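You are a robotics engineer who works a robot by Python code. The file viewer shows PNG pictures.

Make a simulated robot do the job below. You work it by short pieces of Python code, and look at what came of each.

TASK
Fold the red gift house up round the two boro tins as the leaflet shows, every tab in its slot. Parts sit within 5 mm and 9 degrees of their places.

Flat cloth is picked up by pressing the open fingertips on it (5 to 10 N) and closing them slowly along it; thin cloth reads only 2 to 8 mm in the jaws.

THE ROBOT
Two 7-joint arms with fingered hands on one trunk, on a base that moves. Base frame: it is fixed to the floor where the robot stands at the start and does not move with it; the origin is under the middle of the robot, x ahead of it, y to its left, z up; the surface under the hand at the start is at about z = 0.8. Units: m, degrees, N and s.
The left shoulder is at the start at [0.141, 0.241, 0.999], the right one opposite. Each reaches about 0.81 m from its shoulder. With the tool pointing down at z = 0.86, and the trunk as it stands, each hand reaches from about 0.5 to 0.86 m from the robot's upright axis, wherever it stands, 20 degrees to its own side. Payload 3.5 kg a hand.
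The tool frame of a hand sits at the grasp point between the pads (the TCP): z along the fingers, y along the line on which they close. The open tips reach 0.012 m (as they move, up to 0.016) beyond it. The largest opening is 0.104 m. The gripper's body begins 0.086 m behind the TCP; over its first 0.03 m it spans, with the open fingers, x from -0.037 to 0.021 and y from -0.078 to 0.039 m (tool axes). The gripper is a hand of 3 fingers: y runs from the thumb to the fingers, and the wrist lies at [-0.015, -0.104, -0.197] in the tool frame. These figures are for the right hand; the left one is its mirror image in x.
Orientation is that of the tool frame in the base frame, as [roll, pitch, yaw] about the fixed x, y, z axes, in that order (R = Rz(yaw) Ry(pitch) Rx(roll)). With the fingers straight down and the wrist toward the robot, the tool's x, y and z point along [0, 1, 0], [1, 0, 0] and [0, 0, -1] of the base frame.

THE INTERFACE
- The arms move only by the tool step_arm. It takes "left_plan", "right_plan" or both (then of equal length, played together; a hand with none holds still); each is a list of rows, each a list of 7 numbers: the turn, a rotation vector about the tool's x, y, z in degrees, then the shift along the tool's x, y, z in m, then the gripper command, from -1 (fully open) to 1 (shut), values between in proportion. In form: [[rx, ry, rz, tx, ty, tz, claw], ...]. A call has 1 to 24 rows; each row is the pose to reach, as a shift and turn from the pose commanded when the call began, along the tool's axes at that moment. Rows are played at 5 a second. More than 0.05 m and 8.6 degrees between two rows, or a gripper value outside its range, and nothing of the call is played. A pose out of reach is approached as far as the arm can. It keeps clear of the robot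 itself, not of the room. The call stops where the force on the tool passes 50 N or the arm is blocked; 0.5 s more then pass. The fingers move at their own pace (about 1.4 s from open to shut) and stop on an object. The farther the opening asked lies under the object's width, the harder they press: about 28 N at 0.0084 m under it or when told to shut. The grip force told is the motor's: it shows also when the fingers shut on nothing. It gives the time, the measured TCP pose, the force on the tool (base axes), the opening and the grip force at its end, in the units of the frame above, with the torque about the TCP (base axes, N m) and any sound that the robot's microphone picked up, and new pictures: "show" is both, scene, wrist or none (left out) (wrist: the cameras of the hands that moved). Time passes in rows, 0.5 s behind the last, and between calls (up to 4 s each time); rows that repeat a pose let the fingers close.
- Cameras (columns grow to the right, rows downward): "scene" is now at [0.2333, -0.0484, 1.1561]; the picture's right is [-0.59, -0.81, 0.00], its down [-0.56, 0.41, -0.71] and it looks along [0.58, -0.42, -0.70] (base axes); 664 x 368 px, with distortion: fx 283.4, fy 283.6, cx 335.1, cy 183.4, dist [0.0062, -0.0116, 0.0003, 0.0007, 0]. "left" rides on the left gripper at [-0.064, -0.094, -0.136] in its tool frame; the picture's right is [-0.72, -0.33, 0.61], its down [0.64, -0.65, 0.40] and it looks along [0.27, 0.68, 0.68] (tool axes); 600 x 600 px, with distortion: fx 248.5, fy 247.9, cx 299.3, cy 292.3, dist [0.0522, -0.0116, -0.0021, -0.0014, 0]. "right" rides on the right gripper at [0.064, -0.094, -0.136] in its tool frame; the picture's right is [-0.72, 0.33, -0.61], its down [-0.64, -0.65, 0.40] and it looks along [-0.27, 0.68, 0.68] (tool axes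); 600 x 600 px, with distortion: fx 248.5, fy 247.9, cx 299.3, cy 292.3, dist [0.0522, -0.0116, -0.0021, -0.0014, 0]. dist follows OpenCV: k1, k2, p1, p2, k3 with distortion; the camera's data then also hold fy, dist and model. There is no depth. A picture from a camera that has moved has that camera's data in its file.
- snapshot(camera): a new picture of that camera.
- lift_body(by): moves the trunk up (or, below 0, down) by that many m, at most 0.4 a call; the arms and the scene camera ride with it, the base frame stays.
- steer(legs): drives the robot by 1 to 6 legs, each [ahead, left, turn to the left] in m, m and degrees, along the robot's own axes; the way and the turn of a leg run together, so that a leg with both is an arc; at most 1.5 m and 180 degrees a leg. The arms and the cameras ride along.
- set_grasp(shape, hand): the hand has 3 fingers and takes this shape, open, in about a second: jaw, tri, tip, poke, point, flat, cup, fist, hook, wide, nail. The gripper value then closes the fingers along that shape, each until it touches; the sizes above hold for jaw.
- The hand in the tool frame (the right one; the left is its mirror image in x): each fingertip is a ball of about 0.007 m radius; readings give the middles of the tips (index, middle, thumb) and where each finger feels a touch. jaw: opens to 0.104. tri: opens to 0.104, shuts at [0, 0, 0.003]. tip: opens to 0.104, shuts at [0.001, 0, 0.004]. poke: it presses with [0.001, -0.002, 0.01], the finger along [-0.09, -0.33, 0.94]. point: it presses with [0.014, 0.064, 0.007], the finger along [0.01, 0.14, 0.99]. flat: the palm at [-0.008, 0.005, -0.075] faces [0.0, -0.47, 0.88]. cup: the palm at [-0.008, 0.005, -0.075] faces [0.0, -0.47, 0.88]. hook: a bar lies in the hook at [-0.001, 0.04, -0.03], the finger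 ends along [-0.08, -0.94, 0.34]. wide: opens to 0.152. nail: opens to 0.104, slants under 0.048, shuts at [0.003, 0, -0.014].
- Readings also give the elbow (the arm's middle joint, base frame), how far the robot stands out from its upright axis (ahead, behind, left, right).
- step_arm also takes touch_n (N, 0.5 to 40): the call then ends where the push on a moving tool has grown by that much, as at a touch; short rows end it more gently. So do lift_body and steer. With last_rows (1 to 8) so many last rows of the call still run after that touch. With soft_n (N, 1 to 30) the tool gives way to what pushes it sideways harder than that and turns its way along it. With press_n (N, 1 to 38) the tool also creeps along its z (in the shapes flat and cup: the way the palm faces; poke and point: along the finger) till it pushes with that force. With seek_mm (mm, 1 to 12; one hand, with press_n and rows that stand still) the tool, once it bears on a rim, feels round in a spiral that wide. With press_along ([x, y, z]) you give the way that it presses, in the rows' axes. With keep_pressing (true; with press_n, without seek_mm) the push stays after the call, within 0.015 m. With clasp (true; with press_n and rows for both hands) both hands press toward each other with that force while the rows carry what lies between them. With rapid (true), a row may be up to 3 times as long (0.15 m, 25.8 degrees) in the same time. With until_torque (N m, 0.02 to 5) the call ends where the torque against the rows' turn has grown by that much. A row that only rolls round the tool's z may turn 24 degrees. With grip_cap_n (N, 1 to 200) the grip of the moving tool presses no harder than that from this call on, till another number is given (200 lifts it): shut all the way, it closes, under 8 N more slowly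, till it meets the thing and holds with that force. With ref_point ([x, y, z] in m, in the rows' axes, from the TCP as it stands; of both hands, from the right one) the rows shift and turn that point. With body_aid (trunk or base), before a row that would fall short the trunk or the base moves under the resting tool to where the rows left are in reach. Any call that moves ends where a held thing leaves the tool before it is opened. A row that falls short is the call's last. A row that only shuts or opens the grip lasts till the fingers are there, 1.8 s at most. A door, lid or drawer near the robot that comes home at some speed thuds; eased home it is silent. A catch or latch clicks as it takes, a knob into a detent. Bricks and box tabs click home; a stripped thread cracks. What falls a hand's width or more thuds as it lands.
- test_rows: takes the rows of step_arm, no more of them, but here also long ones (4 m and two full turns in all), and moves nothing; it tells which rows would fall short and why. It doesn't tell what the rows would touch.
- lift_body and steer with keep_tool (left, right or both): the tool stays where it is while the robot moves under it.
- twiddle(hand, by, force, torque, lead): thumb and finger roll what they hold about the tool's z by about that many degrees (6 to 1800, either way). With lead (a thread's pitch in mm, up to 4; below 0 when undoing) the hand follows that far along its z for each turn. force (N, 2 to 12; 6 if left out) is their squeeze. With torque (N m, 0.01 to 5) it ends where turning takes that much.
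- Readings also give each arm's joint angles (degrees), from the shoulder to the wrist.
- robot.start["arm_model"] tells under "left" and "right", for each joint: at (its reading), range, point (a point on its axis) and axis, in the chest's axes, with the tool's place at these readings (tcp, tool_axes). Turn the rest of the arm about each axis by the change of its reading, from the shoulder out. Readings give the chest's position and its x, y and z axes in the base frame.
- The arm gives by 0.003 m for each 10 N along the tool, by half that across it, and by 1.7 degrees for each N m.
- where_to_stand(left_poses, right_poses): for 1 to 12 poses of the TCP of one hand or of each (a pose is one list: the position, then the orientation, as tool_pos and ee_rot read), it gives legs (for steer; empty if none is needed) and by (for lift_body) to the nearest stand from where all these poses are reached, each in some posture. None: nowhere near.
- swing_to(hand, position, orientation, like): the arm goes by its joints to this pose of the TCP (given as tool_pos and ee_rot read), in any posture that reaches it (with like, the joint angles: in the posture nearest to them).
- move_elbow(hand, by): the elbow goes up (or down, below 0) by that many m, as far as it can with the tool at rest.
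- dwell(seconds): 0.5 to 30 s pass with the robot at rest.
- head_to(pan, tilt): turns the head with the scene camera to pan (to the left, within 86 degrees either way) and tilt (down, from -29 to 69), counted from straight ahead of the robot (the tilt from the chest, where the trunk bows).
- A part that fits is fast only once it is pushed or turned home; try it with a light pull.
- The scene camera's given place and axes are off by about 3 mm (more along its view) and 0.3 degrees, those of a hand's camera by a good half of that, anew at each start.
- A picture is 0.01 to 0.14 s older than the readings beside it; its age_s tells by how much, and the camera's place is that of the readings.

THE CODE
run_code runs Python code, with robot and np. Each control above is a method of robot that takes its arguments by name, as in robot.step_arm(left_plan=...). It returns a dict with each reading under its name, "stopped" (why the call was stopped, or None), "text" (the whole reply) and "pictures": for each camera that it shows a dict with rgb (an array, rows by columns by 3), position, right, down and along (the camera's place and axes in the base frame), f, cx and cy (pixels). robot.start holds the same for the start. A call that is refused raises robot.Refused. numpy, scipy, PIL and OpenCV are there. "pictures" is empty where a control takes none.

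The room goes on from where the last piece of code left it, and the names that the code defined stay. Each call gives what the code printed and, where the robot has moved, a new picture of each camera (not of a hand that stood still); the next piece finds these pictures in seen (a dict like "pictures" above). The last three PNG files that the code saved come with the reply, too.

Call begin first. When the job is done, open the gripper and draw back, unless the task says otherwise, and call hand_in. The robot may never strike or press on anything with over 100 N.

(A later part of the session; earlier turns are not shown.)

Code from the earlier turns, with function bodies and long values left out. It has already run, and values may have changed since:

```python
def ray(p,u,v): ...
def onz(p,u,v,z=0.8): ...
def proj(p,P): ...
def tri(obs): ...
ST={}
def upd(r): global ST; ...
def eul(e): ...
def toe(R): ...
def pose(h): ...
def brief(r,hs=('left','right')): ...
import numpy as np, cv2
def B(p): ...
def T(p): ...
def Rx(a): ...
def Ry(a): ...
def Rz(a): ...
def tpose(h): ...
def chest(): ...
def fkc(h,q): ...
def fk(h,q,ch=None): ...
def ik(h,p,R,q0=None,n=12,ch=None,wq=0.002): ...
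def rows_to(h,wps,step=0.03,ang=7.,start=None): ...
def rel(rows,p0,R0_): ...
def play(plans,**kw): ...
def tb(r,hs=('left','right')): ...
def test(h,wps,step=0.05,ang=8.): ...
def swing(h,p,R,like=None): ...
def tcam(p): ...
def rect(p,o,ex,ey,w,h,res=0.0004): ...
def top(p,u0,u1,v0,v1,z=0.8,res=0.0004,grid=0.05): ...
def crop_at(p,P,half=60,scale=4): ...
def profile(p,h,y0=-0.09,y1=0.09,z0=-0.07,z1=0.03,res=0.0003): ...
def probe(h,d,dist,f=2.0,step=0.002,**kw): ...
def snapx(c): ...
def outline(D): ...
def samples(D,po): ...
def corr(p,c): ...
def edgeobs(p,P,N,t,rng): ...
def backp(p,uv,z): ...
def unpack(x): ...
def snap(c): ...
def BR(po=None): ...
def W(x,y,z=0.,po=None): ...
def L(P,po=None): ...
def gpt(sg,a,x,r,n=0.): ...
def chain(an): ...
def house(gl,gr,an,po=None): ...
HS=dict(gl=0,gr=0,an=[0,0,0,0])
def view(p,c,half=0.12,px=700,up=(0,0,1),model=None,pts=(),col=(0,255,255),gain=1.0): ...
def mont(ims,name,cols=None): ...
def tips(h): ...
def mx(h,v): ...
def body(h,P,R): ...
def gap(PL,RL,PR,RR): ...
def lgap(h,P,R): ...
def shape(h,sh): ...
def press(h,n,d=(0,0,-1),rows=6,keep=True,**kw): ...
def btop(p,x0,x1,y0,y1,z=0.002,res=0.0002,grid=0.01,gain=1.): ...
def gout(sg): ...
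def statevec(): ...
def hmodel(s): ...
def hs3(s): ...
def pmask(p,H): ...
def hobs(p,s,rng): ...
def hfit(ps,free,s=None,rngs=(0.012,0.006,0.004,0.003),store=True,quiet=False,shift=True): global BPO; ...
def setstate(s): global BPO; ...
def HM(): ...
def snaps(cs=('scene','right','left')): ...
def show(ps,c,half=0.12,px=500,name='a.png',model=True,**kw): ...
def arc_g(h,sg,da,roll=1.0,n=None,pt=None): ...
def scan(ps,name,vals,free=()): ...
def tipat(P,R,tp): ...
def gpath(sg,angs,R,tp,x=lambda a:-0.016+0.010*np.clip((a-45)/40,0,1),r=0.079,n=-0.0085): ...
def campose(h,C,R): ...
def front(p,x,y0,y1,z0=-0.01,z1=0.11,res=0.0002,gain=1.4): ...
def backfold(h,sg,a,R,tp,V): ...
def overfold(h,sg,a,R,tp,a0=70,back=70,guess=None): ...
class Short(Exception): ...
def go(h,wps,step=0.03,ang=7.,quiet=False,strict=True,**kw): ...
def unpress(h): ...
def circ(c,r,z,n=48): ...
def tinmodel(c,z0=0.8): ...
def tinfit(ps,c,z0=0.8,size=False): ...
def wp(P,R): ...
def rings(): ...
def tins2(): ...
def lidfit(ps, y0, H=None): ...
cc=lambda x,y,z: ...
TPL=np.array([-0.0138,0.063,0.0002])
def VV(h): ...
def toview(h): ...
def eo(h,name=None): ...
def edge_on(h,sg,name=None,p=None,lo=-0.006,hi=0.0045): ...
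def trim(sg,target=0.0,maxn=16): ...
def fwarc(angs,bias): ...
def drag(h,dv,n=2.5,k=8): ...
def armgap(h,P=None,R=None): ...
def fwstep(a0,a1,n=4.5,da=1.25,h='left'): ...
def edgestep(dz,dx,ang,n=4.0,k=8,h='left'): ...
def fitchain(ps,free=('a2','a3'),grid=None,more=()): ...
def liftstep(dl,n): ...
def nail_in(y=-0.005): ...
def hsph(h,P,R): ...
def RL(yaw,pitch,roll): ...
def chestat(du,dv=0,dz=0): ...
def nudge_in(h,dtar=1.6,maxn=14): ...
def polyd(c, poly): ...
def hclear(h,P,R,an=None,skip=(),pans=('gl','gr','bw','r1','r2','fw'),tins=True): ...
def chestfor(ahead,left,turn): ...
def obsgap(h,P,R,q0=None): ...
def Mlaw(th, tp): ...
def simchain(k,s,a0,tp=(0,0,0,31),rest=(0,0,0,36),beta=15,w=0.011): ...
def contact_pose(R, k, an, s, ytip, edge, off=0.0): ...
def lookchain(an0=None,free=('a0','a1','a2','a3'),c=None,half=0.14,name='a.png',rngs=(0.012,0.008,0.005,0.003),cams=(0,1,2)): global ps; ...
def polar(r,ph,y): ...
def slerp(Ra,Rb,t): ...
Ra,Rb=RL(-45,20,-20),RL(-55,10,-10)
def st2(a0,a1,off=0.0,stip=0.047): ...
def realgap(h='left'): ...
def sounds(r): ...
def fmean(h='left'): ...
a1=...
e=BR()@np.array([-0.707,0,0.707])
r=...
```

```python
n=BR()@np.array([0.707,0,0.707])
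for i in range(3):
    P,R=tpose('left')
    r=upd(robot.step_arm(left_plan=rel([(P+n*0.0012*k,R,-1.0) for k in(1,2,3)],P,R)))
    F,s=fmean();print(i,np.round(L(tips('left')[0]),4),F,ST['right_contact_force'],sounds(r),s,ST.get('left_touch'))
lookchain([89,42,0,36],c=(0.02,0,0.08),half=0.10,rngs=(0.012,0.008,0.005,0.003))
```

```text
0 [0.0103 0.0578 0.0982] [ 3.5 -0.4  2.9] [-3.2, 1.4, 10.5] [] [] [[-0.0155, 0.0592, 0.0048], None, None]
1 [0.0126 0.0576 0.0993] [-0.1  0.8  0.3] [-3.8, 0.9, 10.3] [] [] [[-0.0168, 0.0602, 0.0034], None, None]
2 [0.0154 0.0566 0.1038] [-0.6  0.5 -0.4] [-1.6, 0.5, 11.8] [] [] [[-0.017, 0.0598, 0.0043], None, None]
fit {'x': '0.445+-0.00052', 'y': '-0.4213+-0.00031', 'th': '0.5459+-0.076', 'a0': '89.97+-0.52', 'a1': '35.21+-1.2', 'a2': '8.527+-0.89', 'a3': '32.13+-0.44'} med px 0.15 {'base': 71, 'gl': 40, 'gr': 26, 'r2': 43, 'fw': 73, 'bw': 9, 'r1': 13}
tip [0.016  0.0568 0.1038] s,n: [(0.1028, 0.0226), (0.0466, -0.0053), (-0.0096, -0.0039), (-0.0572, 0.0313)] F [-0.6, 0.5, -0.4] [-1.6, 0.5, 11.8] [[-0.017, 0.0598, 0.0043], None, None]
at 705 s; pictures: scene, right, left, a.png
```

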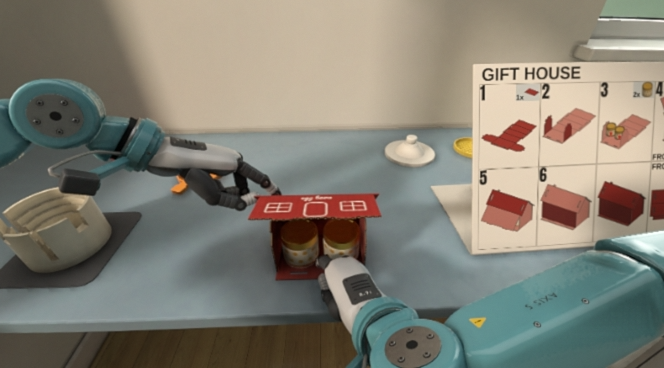

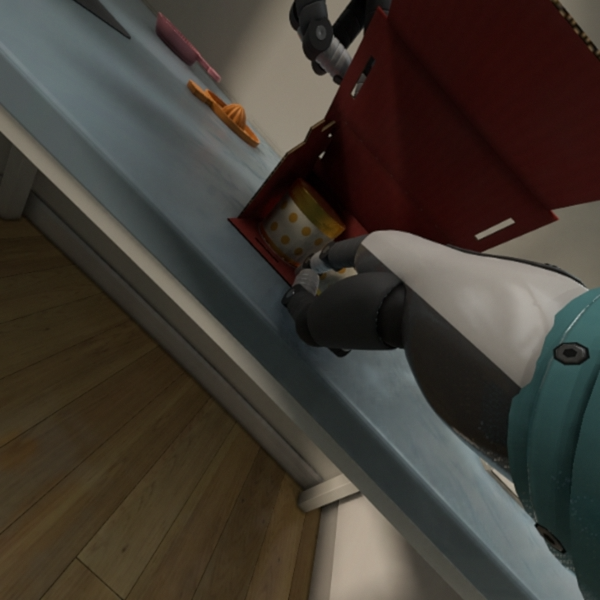

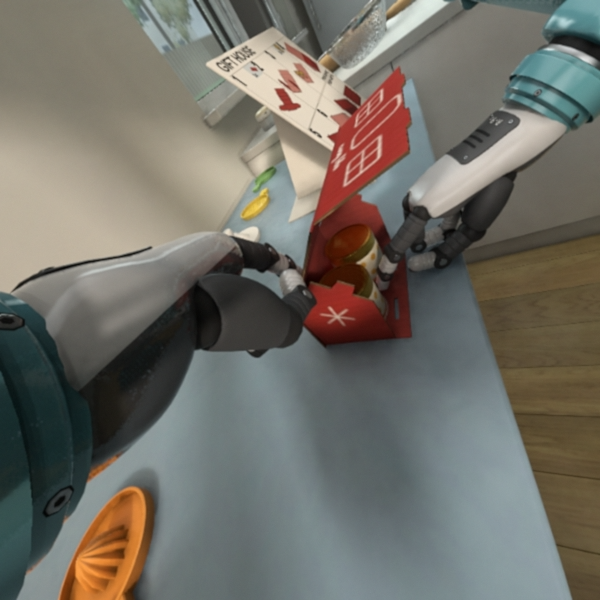

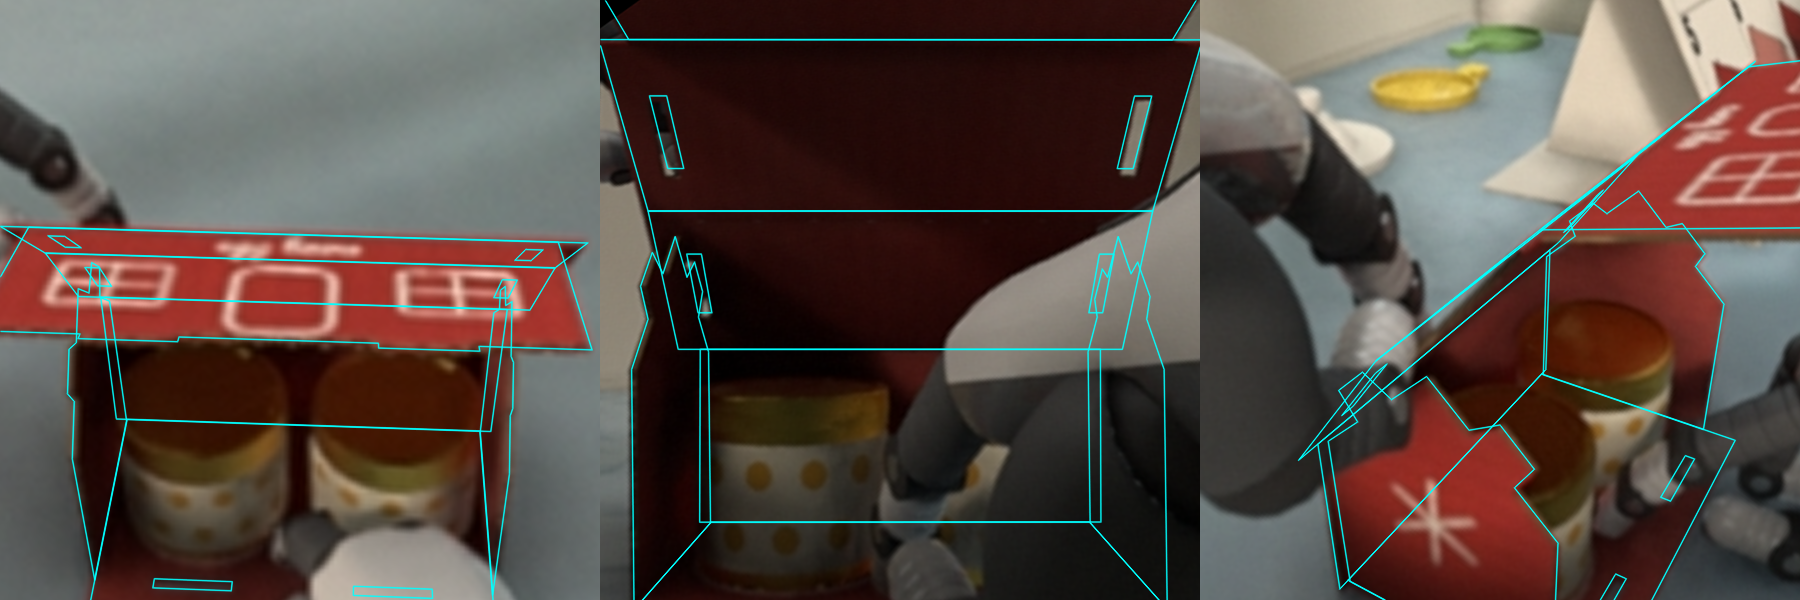

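```python
n=BR()@np.array([0.8,0,0.6])
for i in range(3):
    P,R=tpose('left')
    r=upd(robot.step_arm(left_plan=rel([(P+n*0.0013*k,R,-1.0) for k in(1,2,3)],P,R)))
    F,s=fmean();print(i,np.round(L(tips('left')[0]),4),F,ST['right_contact_force'],sounds(r),s,ST.get('left_touch'))
lookchain([89,30,0,36],c=(0.02,0,0.08),half=0.10,rngs=(0.012,0.008,0.005,0.003))
```

```text
0 [0.0187 0.0551 0.1066] [0.1 0.8 0.3] [-0.7, 1.6, 9.4] [] [] [None, None, [-0.0231, 0.0349, -0.021]]
1 [0.022  0.0561 0.1078] [ 0.2  0.1 -1. ] [-0.9, 0.8, 10.4] [] [] None
2 [0.0251 0.0545 0.1109] [ 0.4 -0.3 -0.8] [-0.6, 0.6, 10.2] [] [] None
fit {'x': '0.4469+-0.0007', 'y': '-0.4213+-0.00053', 'th': '0.5059+-0.075', 'a0': '86.6+-0.49', 'a1': '34.84+-1.1', 'a2': '0.8203+-1.2', 'a3': '35.92+-0.77'} med px 0.15 {'base': 71, 'gl': 47, 'gr': 36, 'r1': 25, 'r2': 36, 'fw': 54, 'bw': 12}
tip [0.0232 0.0546 0.1109] s,n: [(0.1088, 0.0218), (0.0511, -0.009), (-0.0045, -0.009), (-0.0539, 0.028)] F [0.4, -0.3, -0.8] [-0.6, 0.6, 10.2] None
at 710 s; pictures: scene, right, left, a.png
```

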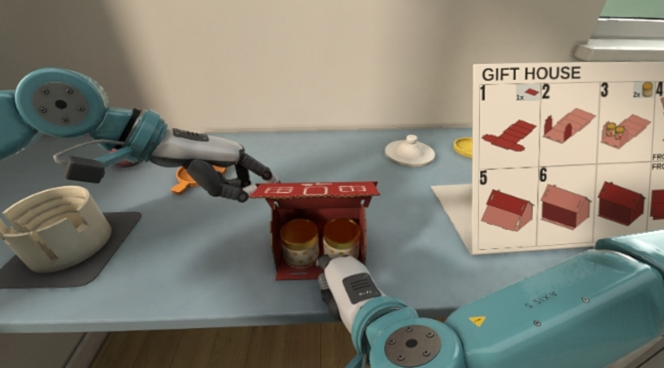

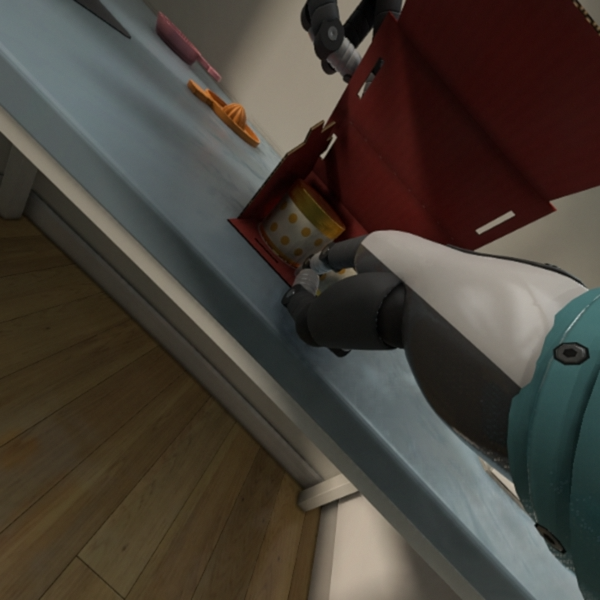

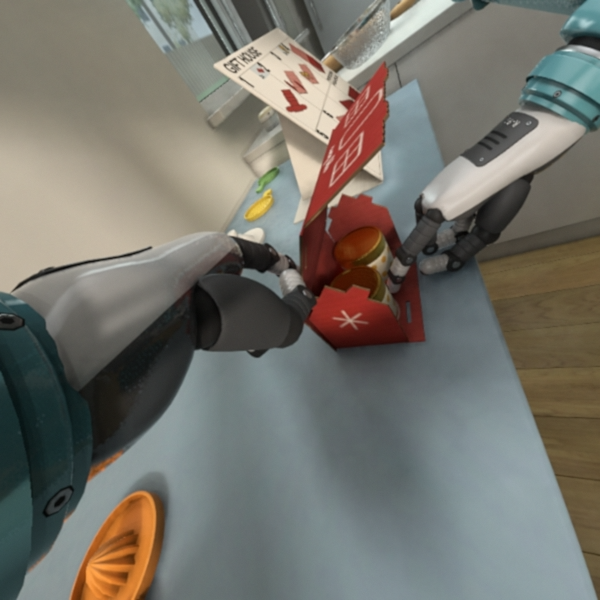

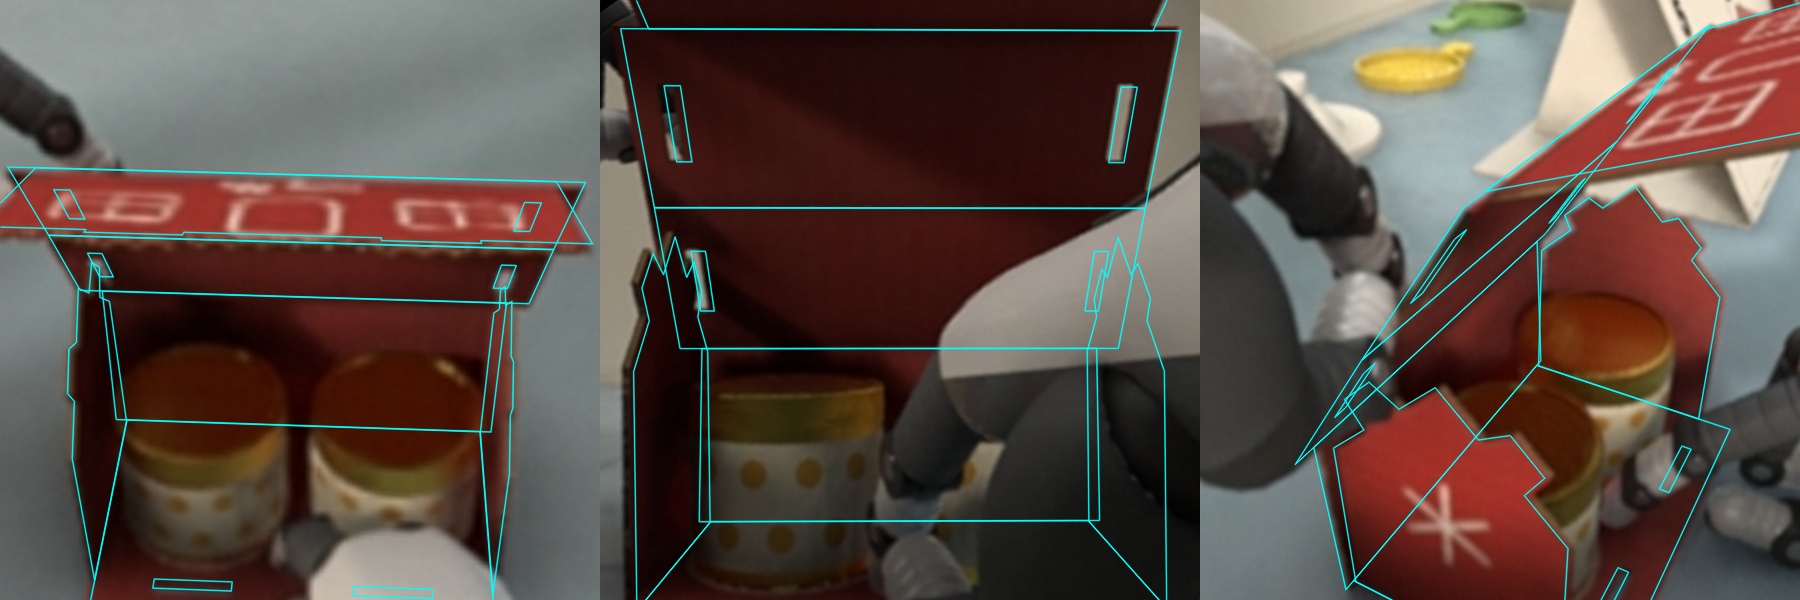

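```python
P,R=tpose('left')
r=go('left',[(P+BR()@[0.012,0.004,0.007],R)],step=0.003,quiet=True);print(sounds(r))
lookchain(None,c=(0.02,0,0.08),half=0.10,rngs=(0.012,0.008,0.005,0.003))
print(fmean(),sounds(upd(robot.dwell(seconds=3))))
lookchain(None,c=(0.02,0,0.08),half=0.10,rngs=(0.005,0.003))
```

```text
[]
fit {'x': '0.4454+-0.0004', 'y': '-0.4213+-0.00042', 'th': '0.3993+-0.19', 'a0': '79.42+-0.56', 'a1': '31.04+-2.6', 'a2': '87.01+-20', 'a3': '49.13+-60'} med px 0.12 {'base': 72, 'gl': 38, 'gr': 6, 'r1': 5, 'r2': 3, 'bw': 12}
tip [0.0362 0.0597 0.1162] s,n: [(0.1128, 0.0234), (0.0559, -0.0063), (-0.0063, -0.0007), (-0.041, 0.0463)] F [0.2, -0.4, -0.1] [0.4, 0.8, 9.8] None
(array([-0.5,  0.3,  0.9]), []) []
fit {'x': '0.4454+-0.00041', 'y': '-0.4213+-0.00041', 'th': '0.5757+-0.13', 'a0': '79.31+-0.55', 'a1': '31.35+-2.2', 'a2': '88.83+-2.3', 'a3': '50.59+-2.3'} med px 0.12 {'base': 69, 'gl': 34, 'gr': 13, 'r1': 8, 'r2': 3, 'bw': 12, 'fw': 10}
tip [0.0362 0.0594 0.1163] s,n: [(0.1129, 0.0237), (0.056, -0.0064), (-0.0064, -0.0006), (-0.0398, 0.0474)] F [0.1, 0.0, -0.3] [-0.7, -0.3, 11.3] None
at 715 s; pictures: scene, right, left, a.png
```

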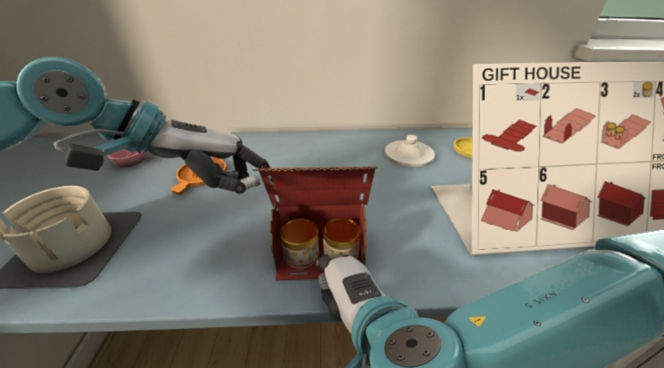

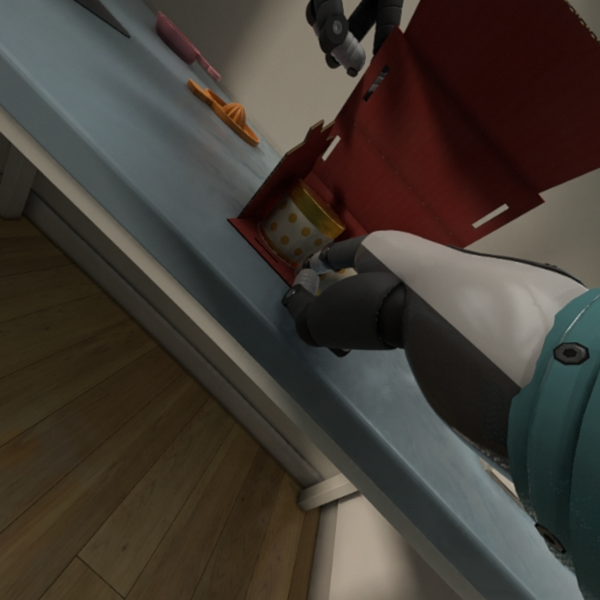

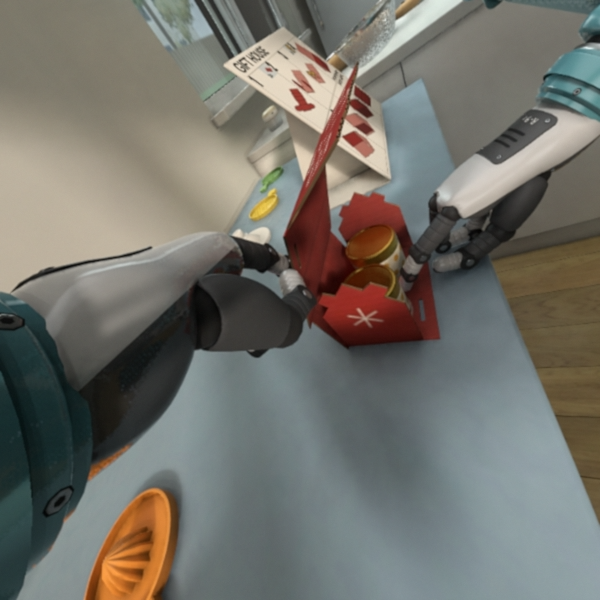

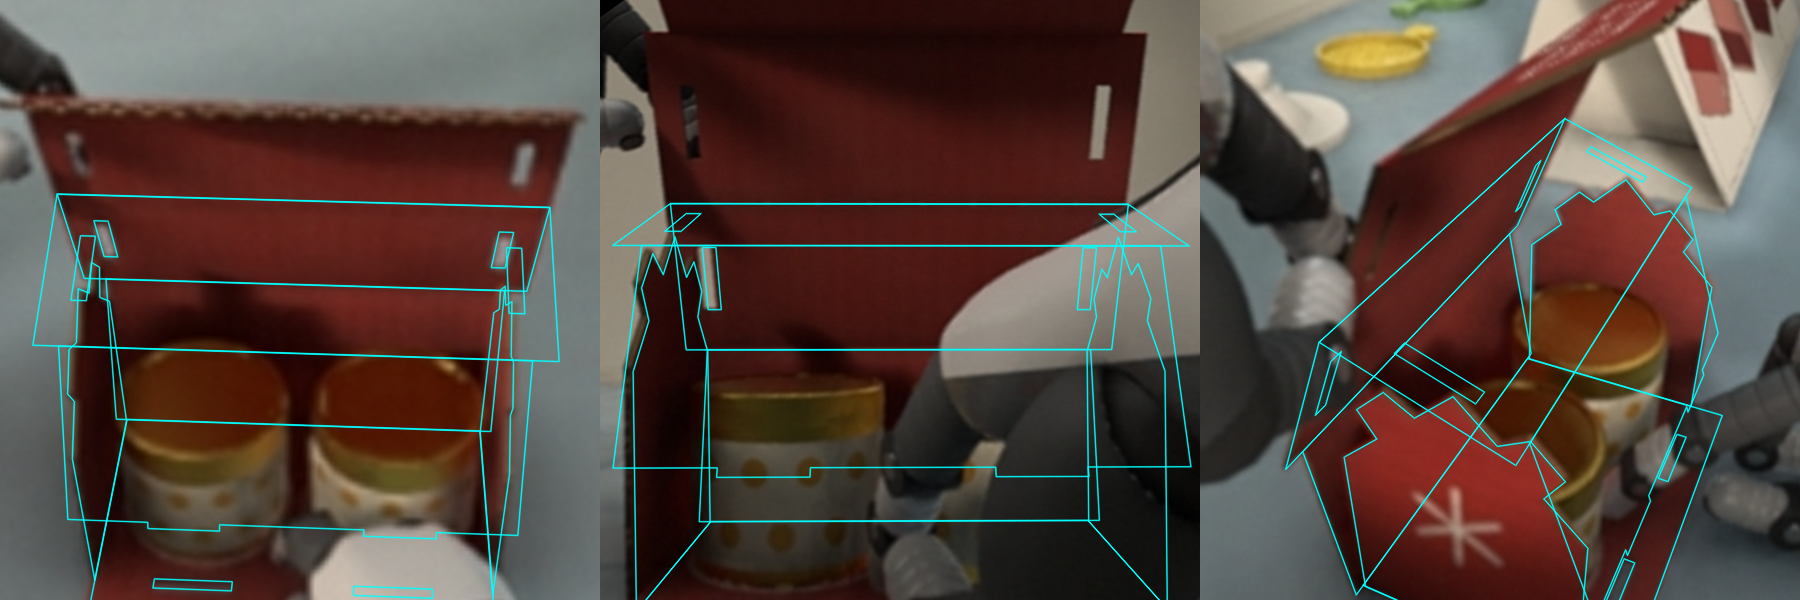

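```python
HS['an']=[79,30,1,36];ps=snaps();hfit(ps,['x','y','th','a0','a1'],rngs=(0.008,0.005,0.003))
w=[]
for a0,a1 in[(72,27),(64,24),(56,20)]:
    an=[a0,a1,1,36];tp=contact_pose(slerp(Ra,Rb,0.5),1,an,0.069,0.061,0.0796);w.append(tipat(W(*tp),slerp(Ra,Rb,0.5),TPL))
go('left',w,step=0.005,quiet=True);print(realgap())
ps=snaps()
def gridfit(ps,g0,g1,a2=1,a3=36,free=('a0','a1')):
    best=(-1,None)
    for x in g0:
        for y in g1:
            s=statevec();s[5:9]=[x,y,a2,a3];n=sum(len(hobs(p,s,0.003)) for p in ps)
            if n>best[0]: best=(n,s)
    setstate(best[1]);hfit(ps,['x','y','th',*free],rngs=(0.005,0.004,0.003))
gridfit(ps,range(56,82,3),range(18,34,3))
lookchain(None,free=('a0','a1','a2','a3'),c=(0.04,0,0.09),half=0.12,rngs=(0.004,0.003))
```

```text
fit {'x': '0.447+-0.00062', 'y': '-0.4212+-0.00038', 'th': '0.5678+-0.082', 'a0': '79.07+-0.28', 'a1': '32.88+-0.35'} med px 0.14 {'base': 70, 'gl': 46, 'gr': 44, 'r1': 31, 'r2': 46, 'fw': 33, 'bw': 18}
({'pot': 0.069, 'juicer': 0.152, 'handle': 0.159}, array([0.265, 0.021, 1.003]))
fit {'x': '0.4468+-0.00038', 'y': '-0.4209+-0.00047', 'th': '0.5902+-0.059', 'a0': '69.03+-0.22', 'a1': '30.35+-0.25'} med px 0.12 {'base': 71, 'gl': 41, 'gr': 41, 'r1': 35, 'r2': 25, 'fw': 43, 'bw': 20}
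fit {'x': '0.4468+-0.00038', 'y': '-0.4209+-0.00047', 'th': '0.5707+-0.064', 'a0': '68.83+-0.26', 'a1': '31.14+-0.57', 'a2': '-0.389+-0.77', 'a3': '37.03+-0.75'} med px 0.11 {'base': 71, 'gl': 42, 'gr': 42, 'r1': 35, 'r2': 24, 'fw': 43, 'bw': 20}
tip [0.1031 0.0611 0.0936] s,n: [(0.1097, -0.0268), (0.0272, -0.0478), (-0.0279, -0.0479), (-0.0955, 0.012)] F [-1.0, 0.8, -0.1] [-1.0, 0.6, 8.8] None
at 719 s; pictures: scene, right, left, a.png
```

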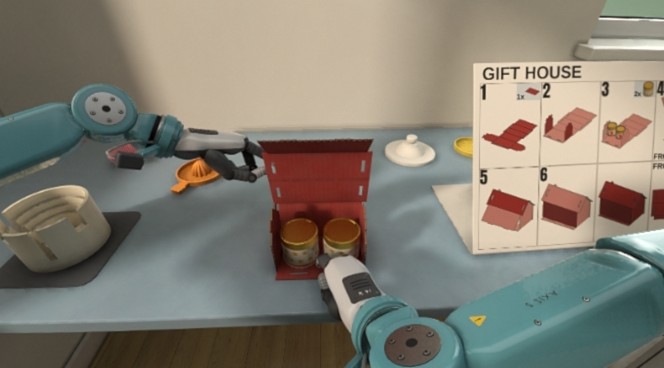

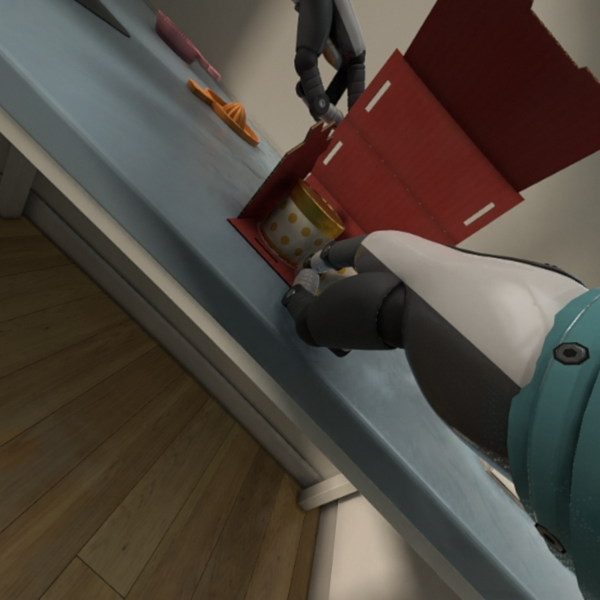

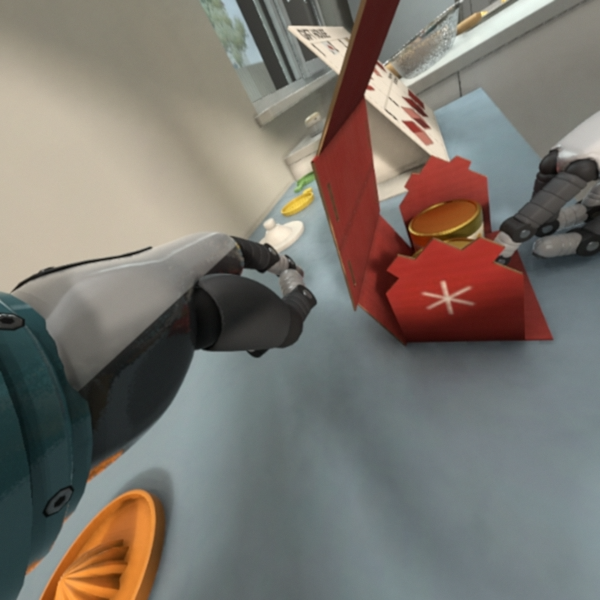

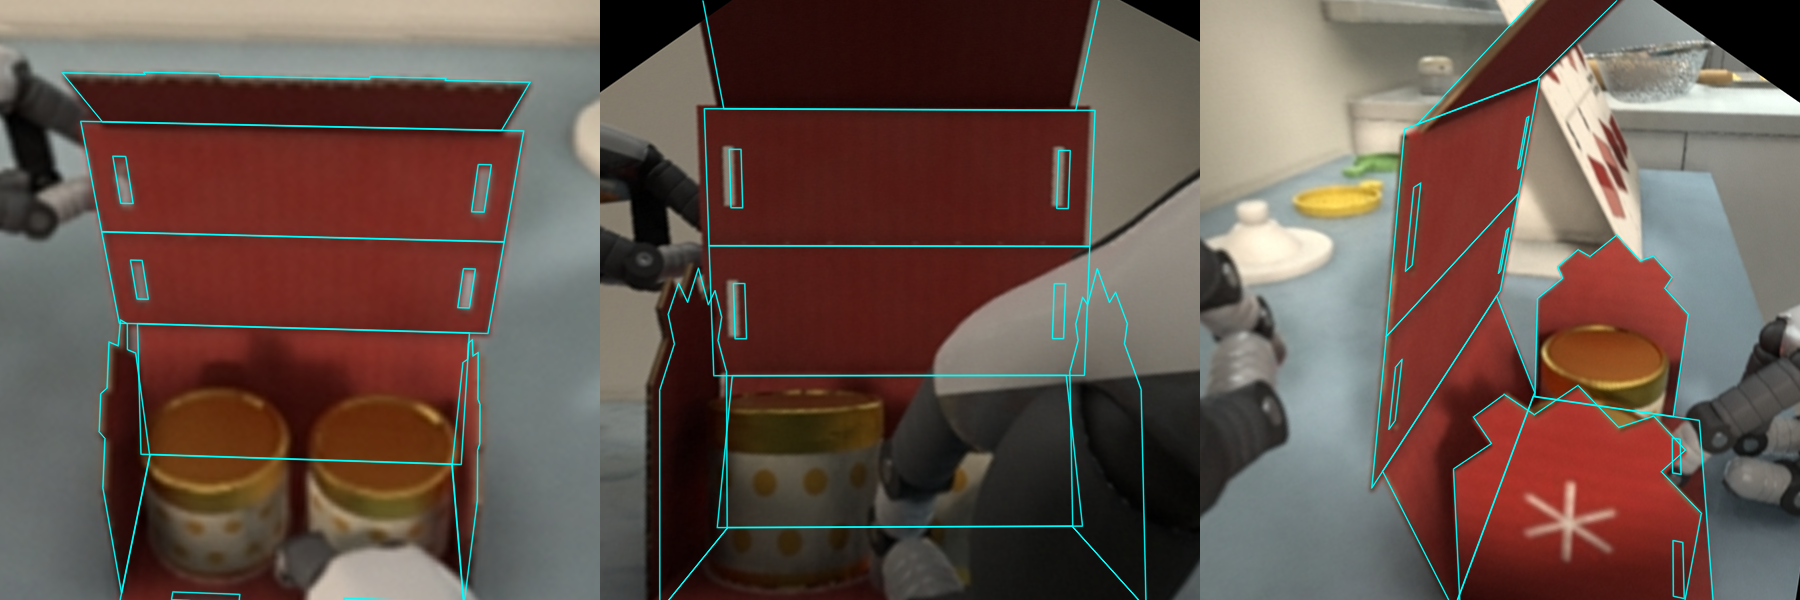

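```python
hfit(ps,['x','y','th','gl','gr'],rngs=(0.004,0.003),store=False)
def tipon(k,an,s,y,off=0.0):
    o,e,n=chain(an)[k];p=o+e*s-n*(0.0065-off);p[1]=y;return p
for ori in[(-80,5,-20),(-70,10,-25),(-90,10,-15),(-60,10,-35)]:
    R=RL(*ori);print(ori)
    for an in([69,31,0,37],[90,31,0,37],[90,45,0,37]):
        tp=tipon(1,an,0.036,0.035);P,_=tipat(W(*tp),R,TPL);o=ik('left',P,R,q0=ST['left_joint angles'],n=1);c,r=hsph('left',P,R)
        print('  ',np.round(tp,3),hclear('left',P,R,an=an,skip=range(2),pans=('gl','r1','r2','fw'),tins=False),np.round(o[0][1]) if o else None,np.round(c[19],2))
```

```text
fit {'x': '0.4468+-0.00038', 'y': '-0.4209+-0.00039', 'th': '0.5465+-0.054', 'gl': '89.63+-0.35', 'gr': '89.89+-0.32'} med px 0.11 {'base': 71, 'gl': 41, 'gr': 42, 'r1': 35, 'r2': 24, 'fw': 44, 'bw': 20}
(-80, 5, -20)
   [0.061 0.035 0.095] {'gl': (38, 9), 'r1': (3, 8), 'r2': (2, 8), 'fw': (27, 7), 'tab': (100, 2)} [103.  39. -63.  66. 118. -88. -35.] [ 0.57 -0.19  1.06]
   [0.026 0.035 0.097] {'gl': (20, 8), 'r1': (7, 2), 'r2': (9, 9), 'fw': (48, 5), 'tab': (102, 2)} [100.  45. -62.  80. 118. -85. -28.] [ 0.53 -0.19  1.06]
   [0.018 0.035 0.093] {'gl': (16, 8), 'r1': (9, 2), 'r2': (13, 9), 'fw': (54, 8), 'tab': (98, 2)} [ 99.  46. -61.  82. 118. -84. -27.] [ 0.52 -0.19  1.05]
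(-70, 10, -25)
   [0.061 0.035 0.095] {'gl': (30, 9), 'r1': (-3, 8), 'r2': (-3, 8), 'fw': (27, 7), 'tab': (98, 11)} [ 92.  44. -52.  77. 115. -81. -24.] [ 0.54 -0.17  1.03]
   [0.026 0.035 0.097] {'gl': (17, 8), 'r1': (3, 9), 'r2': (3, 9), 'fw': (47, 6), 'tab': (99, 11)} [ 88.  49. -50.  88. 115. -79. -18.] [ 0.51 -0.17  1.03]
   [0.018 0.035 0.093] {'gl': (11, 8), 'r1': (5, 9), 'r2': (5, 9), 'fw': (51, 9), 'tab': (95, 11)} [ 87.  50. -49.  91. 115. -78. -17.] [ 0.5  -0.17  1.03]
(-90, 10, -15)
   [0.061 0.035 0.095] {'gl': (39, 8), 'r1': (3, 2), 'r2': (5, 8), 'fw': (28, 7), 'tab': (100, 2)} [103.  35. -62.  59. 119. -91. -49.] [ 0.58 -0.19  1.05]
   [0.026 0.035 0.097] {'gl': (19, 8), 'r1': (7, 2), 'r2': (10, 2), 'fw': (50, 5), 'tab': (102, 2)} [ 99.  42. -60.  74. 120. -87. -42.] [ 0.55 -0.19  1.05]
   [0.018 0.035 0.093] {'gl': (13, 8), 'r1': (9, 2), 'r2': (13, 2), 'fw': (58, 8), 'tab': (97, 2)} [ 98.  43. -60.  77. 120. -86. -41.] [ 0.54 -0.19  1.04]
(-60, 10, -35)
   [0.061 0.035 0.095] {'gl': (25, 9), 'r1': (-5, 8), 'r2': (-5, 8), 'fw': (33, 6), 'tab': (91, 11)} [ 84.  45. -44.  81. 114. -79. -12.] [ 0.53 -0.15  1.01]
   [0.026 0.035 0.097] {'gl': (15, 8), 'r1': (0, 9), 'r2': (0, 9), 'fw': (48, 8), 'tab': (93, 11)} [ 79.  50. -41.  93. 114. -76.  -7.] [ 0.49 -0.15  1.01]
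   [0.018 0.035 0.093] {'gl': (8, 8), 'r1': (1, 9), 'r2': (1, 9), 'fw': (48, 9), 'tab': (89, 11)} [ 77.  51. -40.  95. 114. -75.  -6.] [ 0.49 -0.15  1.01]
at 719 s; pictures: none, as the robot has not moved
```

```python
R3=RL(-85,3,-20)
w=[tipat(W(0.105,0.06,0.11),slerp(tpose('left')[1],R3,0.5),TPL),tipat(W(0.09,0.035,0.102),R3,TPL),tipat(W(*tipon(1,[69,31,0,37],0.036,0.03,-0.006)),R3,TPL)]
for P,R in w: print(hclear('left',P,R,an=[69,31,0,37],pans=('gl','r1','r2','fw'),tins=False))
go('left',w,step=0.015);print(realgap())
w=[tipat(W(*tipon(1,[a0,a1,0,37],0.036,0.03)),R3,TPL) for a0,a1 in[(69,31),(76,31),(83,32),(88,33),(91,35),(91,39)]]
r=go('left',w,step=0.004);print(fmean())
lookchain([90,38,0,37],free=('a0','a1'),c=(0.02,0,0.08),half=0.10,rngs=(0.008,0.005,0.003))
```

```text
{'gl': (72, 0), 'r1': (43, 8), 'r2': (42, 8), 'fw': (61, 5), 'tab': (103, 0)}
{'gl': (63, 0), 'r1': (28, 0), 'r2': (32, 0), 'fw': (56, 5), 'tab': (95, 0)}
{'gl': (45, 9), 'r1': (4, 0), 'r2': (10, 9), 'fw': (35, 6), 'tab': (89, 0)}
t 720.7 stopped: None
  left p [ 0.5206 -0.3281  0.8897] z [-0.34 -0.08 -0.94] y [ 0.1  -0.99  0.05] F [ 0.4 -0.5 -0.7] w 0.0 g 0.1 J [115.8, 33.6, -87.0, 54.0, 133.0, -87.4, -46.1]
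  * right_touch: [[0.0141, 0.0606, 0.0037], -, -]
  * left joints allow a turn about the tool's z of: [20.0, -170.0]
({'pot': 0.102, 'juicer': 0.162, 'handle': 0.186}, array([ 0.337, -0.097,  1.027]))
t 724.1 stopped: None
  left p [ 0.4746 -0.3265  0.8856] z [-0.34 -0.09 -0.94] y [ 0.09 -0.99  0.06] F [ 1.2 -0.6  0.6] w 0.0959 g 0.1 J [114.4, 43.4, -85.4, 74.5, 132.0, -80.7, -38.5]
  * left_touch: [[-0.0181, 0.0662, 0.0055], -, -]
  * right_touch: [[0.0138, 0.0609, 0.0041], -, -]
  * left joints allow a turn about the tool's z of: [50.0, -190.0]
(array([ 1.2, -0.5,  0.3]), [])
fit {'x': '0.4462+-0.00063', 'y': '-0.4214+-0.00052', 'th': '0.3468+-0.11', 'a0': '90.23+-0.23', 'a1': '39.58+-0.3'} med px 0.15 {'base': 65, 'gl': 55, 'gr': 12, 'r2': 46, 'fw': 68, 'bw': 10, 'r1': 4}
tip [0.0202 0.0318 0.0935] s,n: [(0.0925, 0.0179), (0.0352, -0.0059), (-0.0203, -0.0059), (-0.0641, 0.041)] F [1.2, -0.5, 0.3] [-0.4, -0.1, 9.3] [[-0.0179, 0.066, 0.0048], None, None]
at 725 s; pictures: scene, right, left, a.png
```

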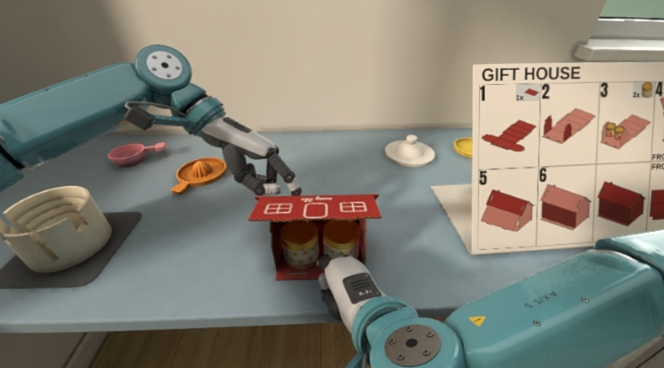

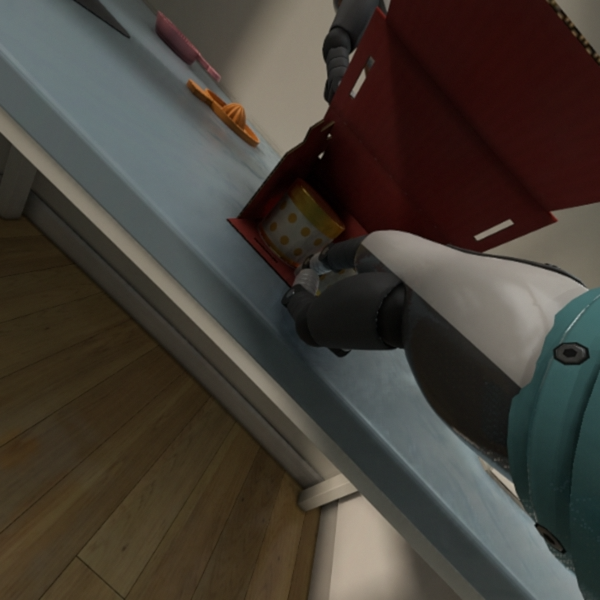

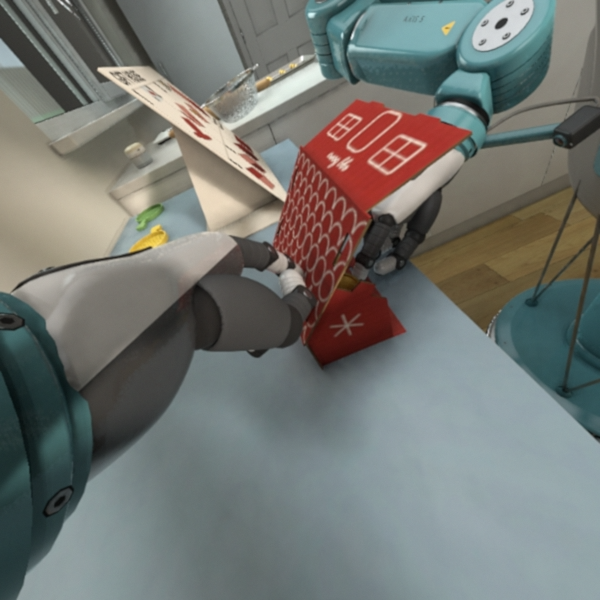

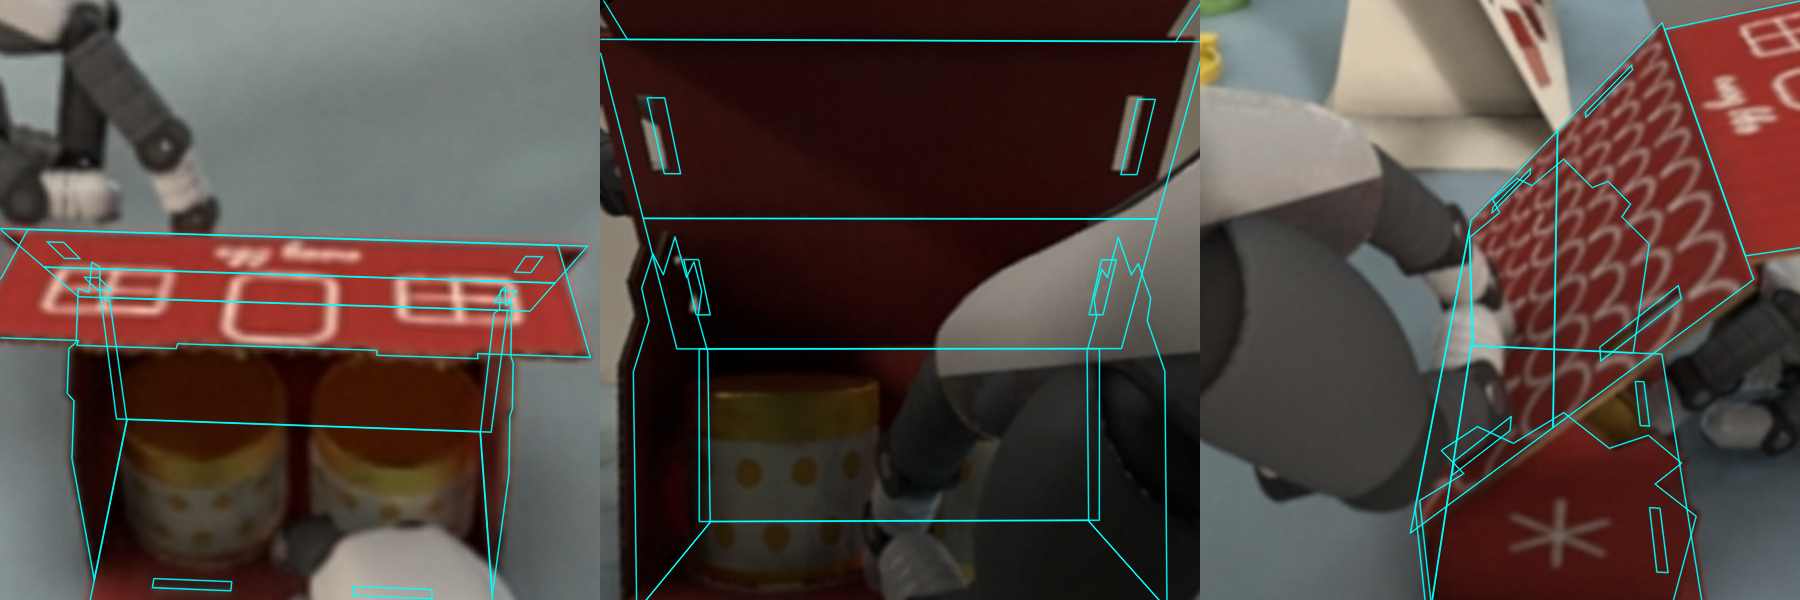

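```python
P,R=tpose('left');d=BR()@np.array([-0.72,0,-0.69])
r=go('left',[(P+d*0.004,R)],step=0.001,quiet=True);print(sounds(r),fmean())
r=press('left',7,d=d,rows=8);print(sounds(r),fmean(),ST.get('left_still pressing with'))
lookchain([90,45,0,37],free=('a0','a1'),c=(0.02,0,0.08),half=0.10,rngs=(0.006,0.004,0.003))
```

```text
[] (array([ 0.9, -0.9,  1.4]), [])
t 728.7 stopped: None
  left p [ 0.4699 -0.3266  0.8826] z [-0.34 -0.1  -0.94] y [ 0.1  -0.99  0.07] F [ 5.1 -1.   5.2] w 0.0 g 0.0 J [113.8, 44.9, -85.0, 76.9, 131.9, -79.2, -37.7]
  * left_touch: [[-0.0183, 0.0683, 0.0045], -, -]
  * right_touch: [[0.014, 0.0606, 0.0038], -, -]
  * left joints allow a turn about the tool's z of: [50.0, -190.0]
[] (array([ 4.7, -2.1,  3.8]), []) 7
fit {'x': '0.4455+-0.00048', 'y': '-0.4203+-0.00055', 'th': '0.5594+-0.11', 'a0': '90.23+-0.26', 'a1': '45.1+-0.35'} med px 0.14 {'base': 69, 'gl': 49, 'gr': 10, 'r2': 38, 'fw': 65, 'bw': 11, 'r1': 6}
tip [0.0182 0.0289 0.0908] s,n: [(0.0898, 0.0199), (0.034, -0.0059), (-0.0215, -0.0059), (-0.0651, 0.0417)] F [4.7, -2.1, 3.8] [-1.2, 0.7, 9.6] [[-0.0175, 0.0674, 0.0053], None, None]
at 729 s; pictures: scene, left, a.png
```

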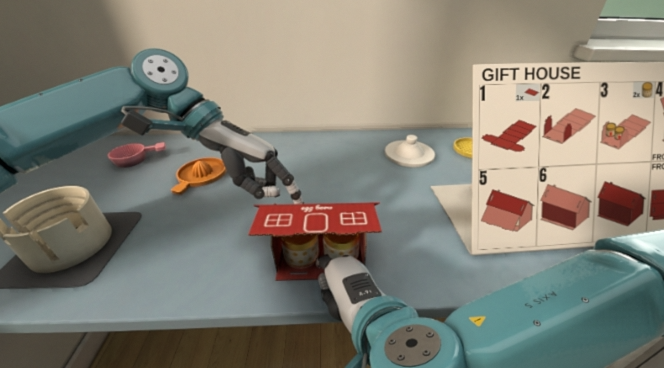

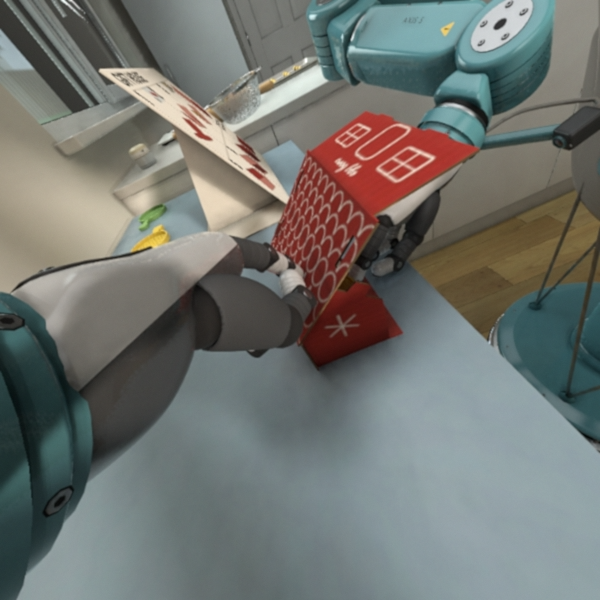

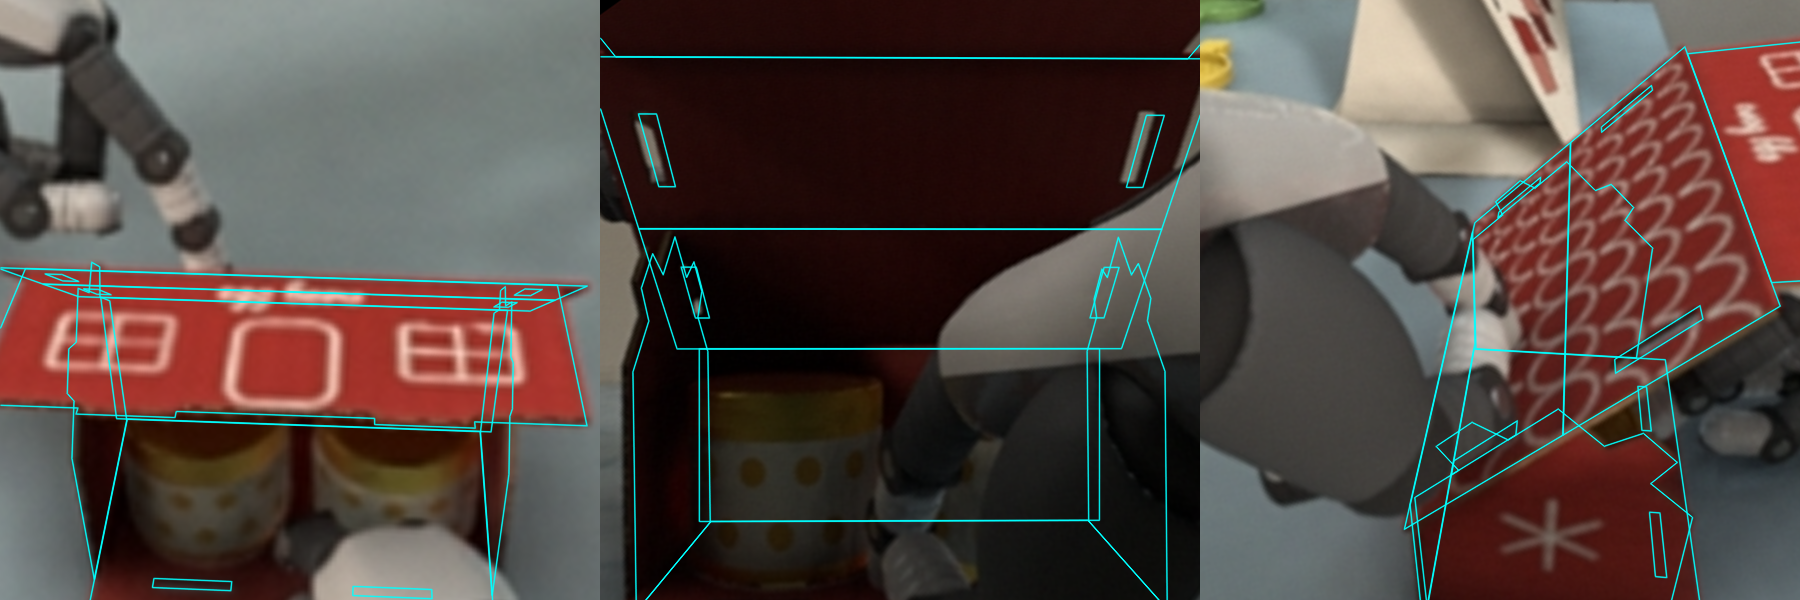

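```python
d=BR()@np.array([-0.64,0,-0.77])
r=press('left',12,d=d,rows=8);print(sounds(r),fmean())
r=press('left',6,d=d,rows=6);print(sounds(r))
for i in range(3):
    r=upd(robot.dwell(seconds=30));print(r['time'],r['left_contact_force'],r['right_contact_force'],sounds(r))
lookchain([90,45,0,37],free=('a0','a1'),c=(0.02,0,0.08),half=0.10,rngs=(0.006,0.004,0.003))
```

```text
t 731.4 stopped: None
  left p [ 0.4672 -0.3276  0.882 ] z [-0.34 -0.11 -0.94] y [ 0.11 -0.99  0.08] F [6.8 2.  9.7] w 0.0959 g 0.1 J [113.2, 45.6, -84.7, 77.9, 132.2, -78.3, -37.5]
  * left_touch: [[-0.0197, 0.0668, 0.0045], -, -]
  * right_touch: [[0.0142, 0.0595, 0.0053], -, -]
  * left joints allow a turn about the tool's z of: [50.0, -190.0]
[] (array([6.4, 1.7, 9.8]), [])
t 733.2 stopped: None
  left p [ 0.4675 -0.3275  0.8832] z [-0.34 -0.1  -0.94] y [ 0.1  -0.99  0.07] F [2.9 0.5 5.9] w 0.0959 g 0.0 J [113.4, 45.0, -84.7, 77.1, 132.0, -79.3, -37.8]
  * left_touch: [[-0.0187, 0.0667, 0.0051], -, -]
  * right_touch: [[0.014, 0.0602, 0.0047], -, -]
  * left joints allow a turn about the tool's z of: [50.0, -190.0]
[]
763.2 [3.8, -1.4, 5.0] [-3.9, -0.1, 10.9] []
793.2 [3.4, -2.0, 4.3] [0.5, 1.3, 8.5] []
823.2 [3.2, -1.0, 4.2] [-0.8, 1.4, 9.0] []
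fit {'x': '0.4432+-0.00051', 'y': '-0.4197+-0.00044', 'th': '2.588+-0.11', 'a0': '90.94+-0.26', 'a1': '44.04+-0.35'} med px 0.19 {'base': 63, 'gl': 56, 'gr': 10, 'r2': 46, 'fw': 69, 'bw': 11, 'r1': 8}
tip [0.0197 0.0304 0.0918] s,n: [(0.0911, 0.0173), (0.0332, -0.008), (-0.0223, -0.008), (-0.0669, 0.0404)] F [3.2, -1.0, 4.2] [-0.8, 1.4, 9.0] [[-0.0179, 0.0667, 0.0049], None, None]
at 823 s; pictures: scene, right, a.png
```

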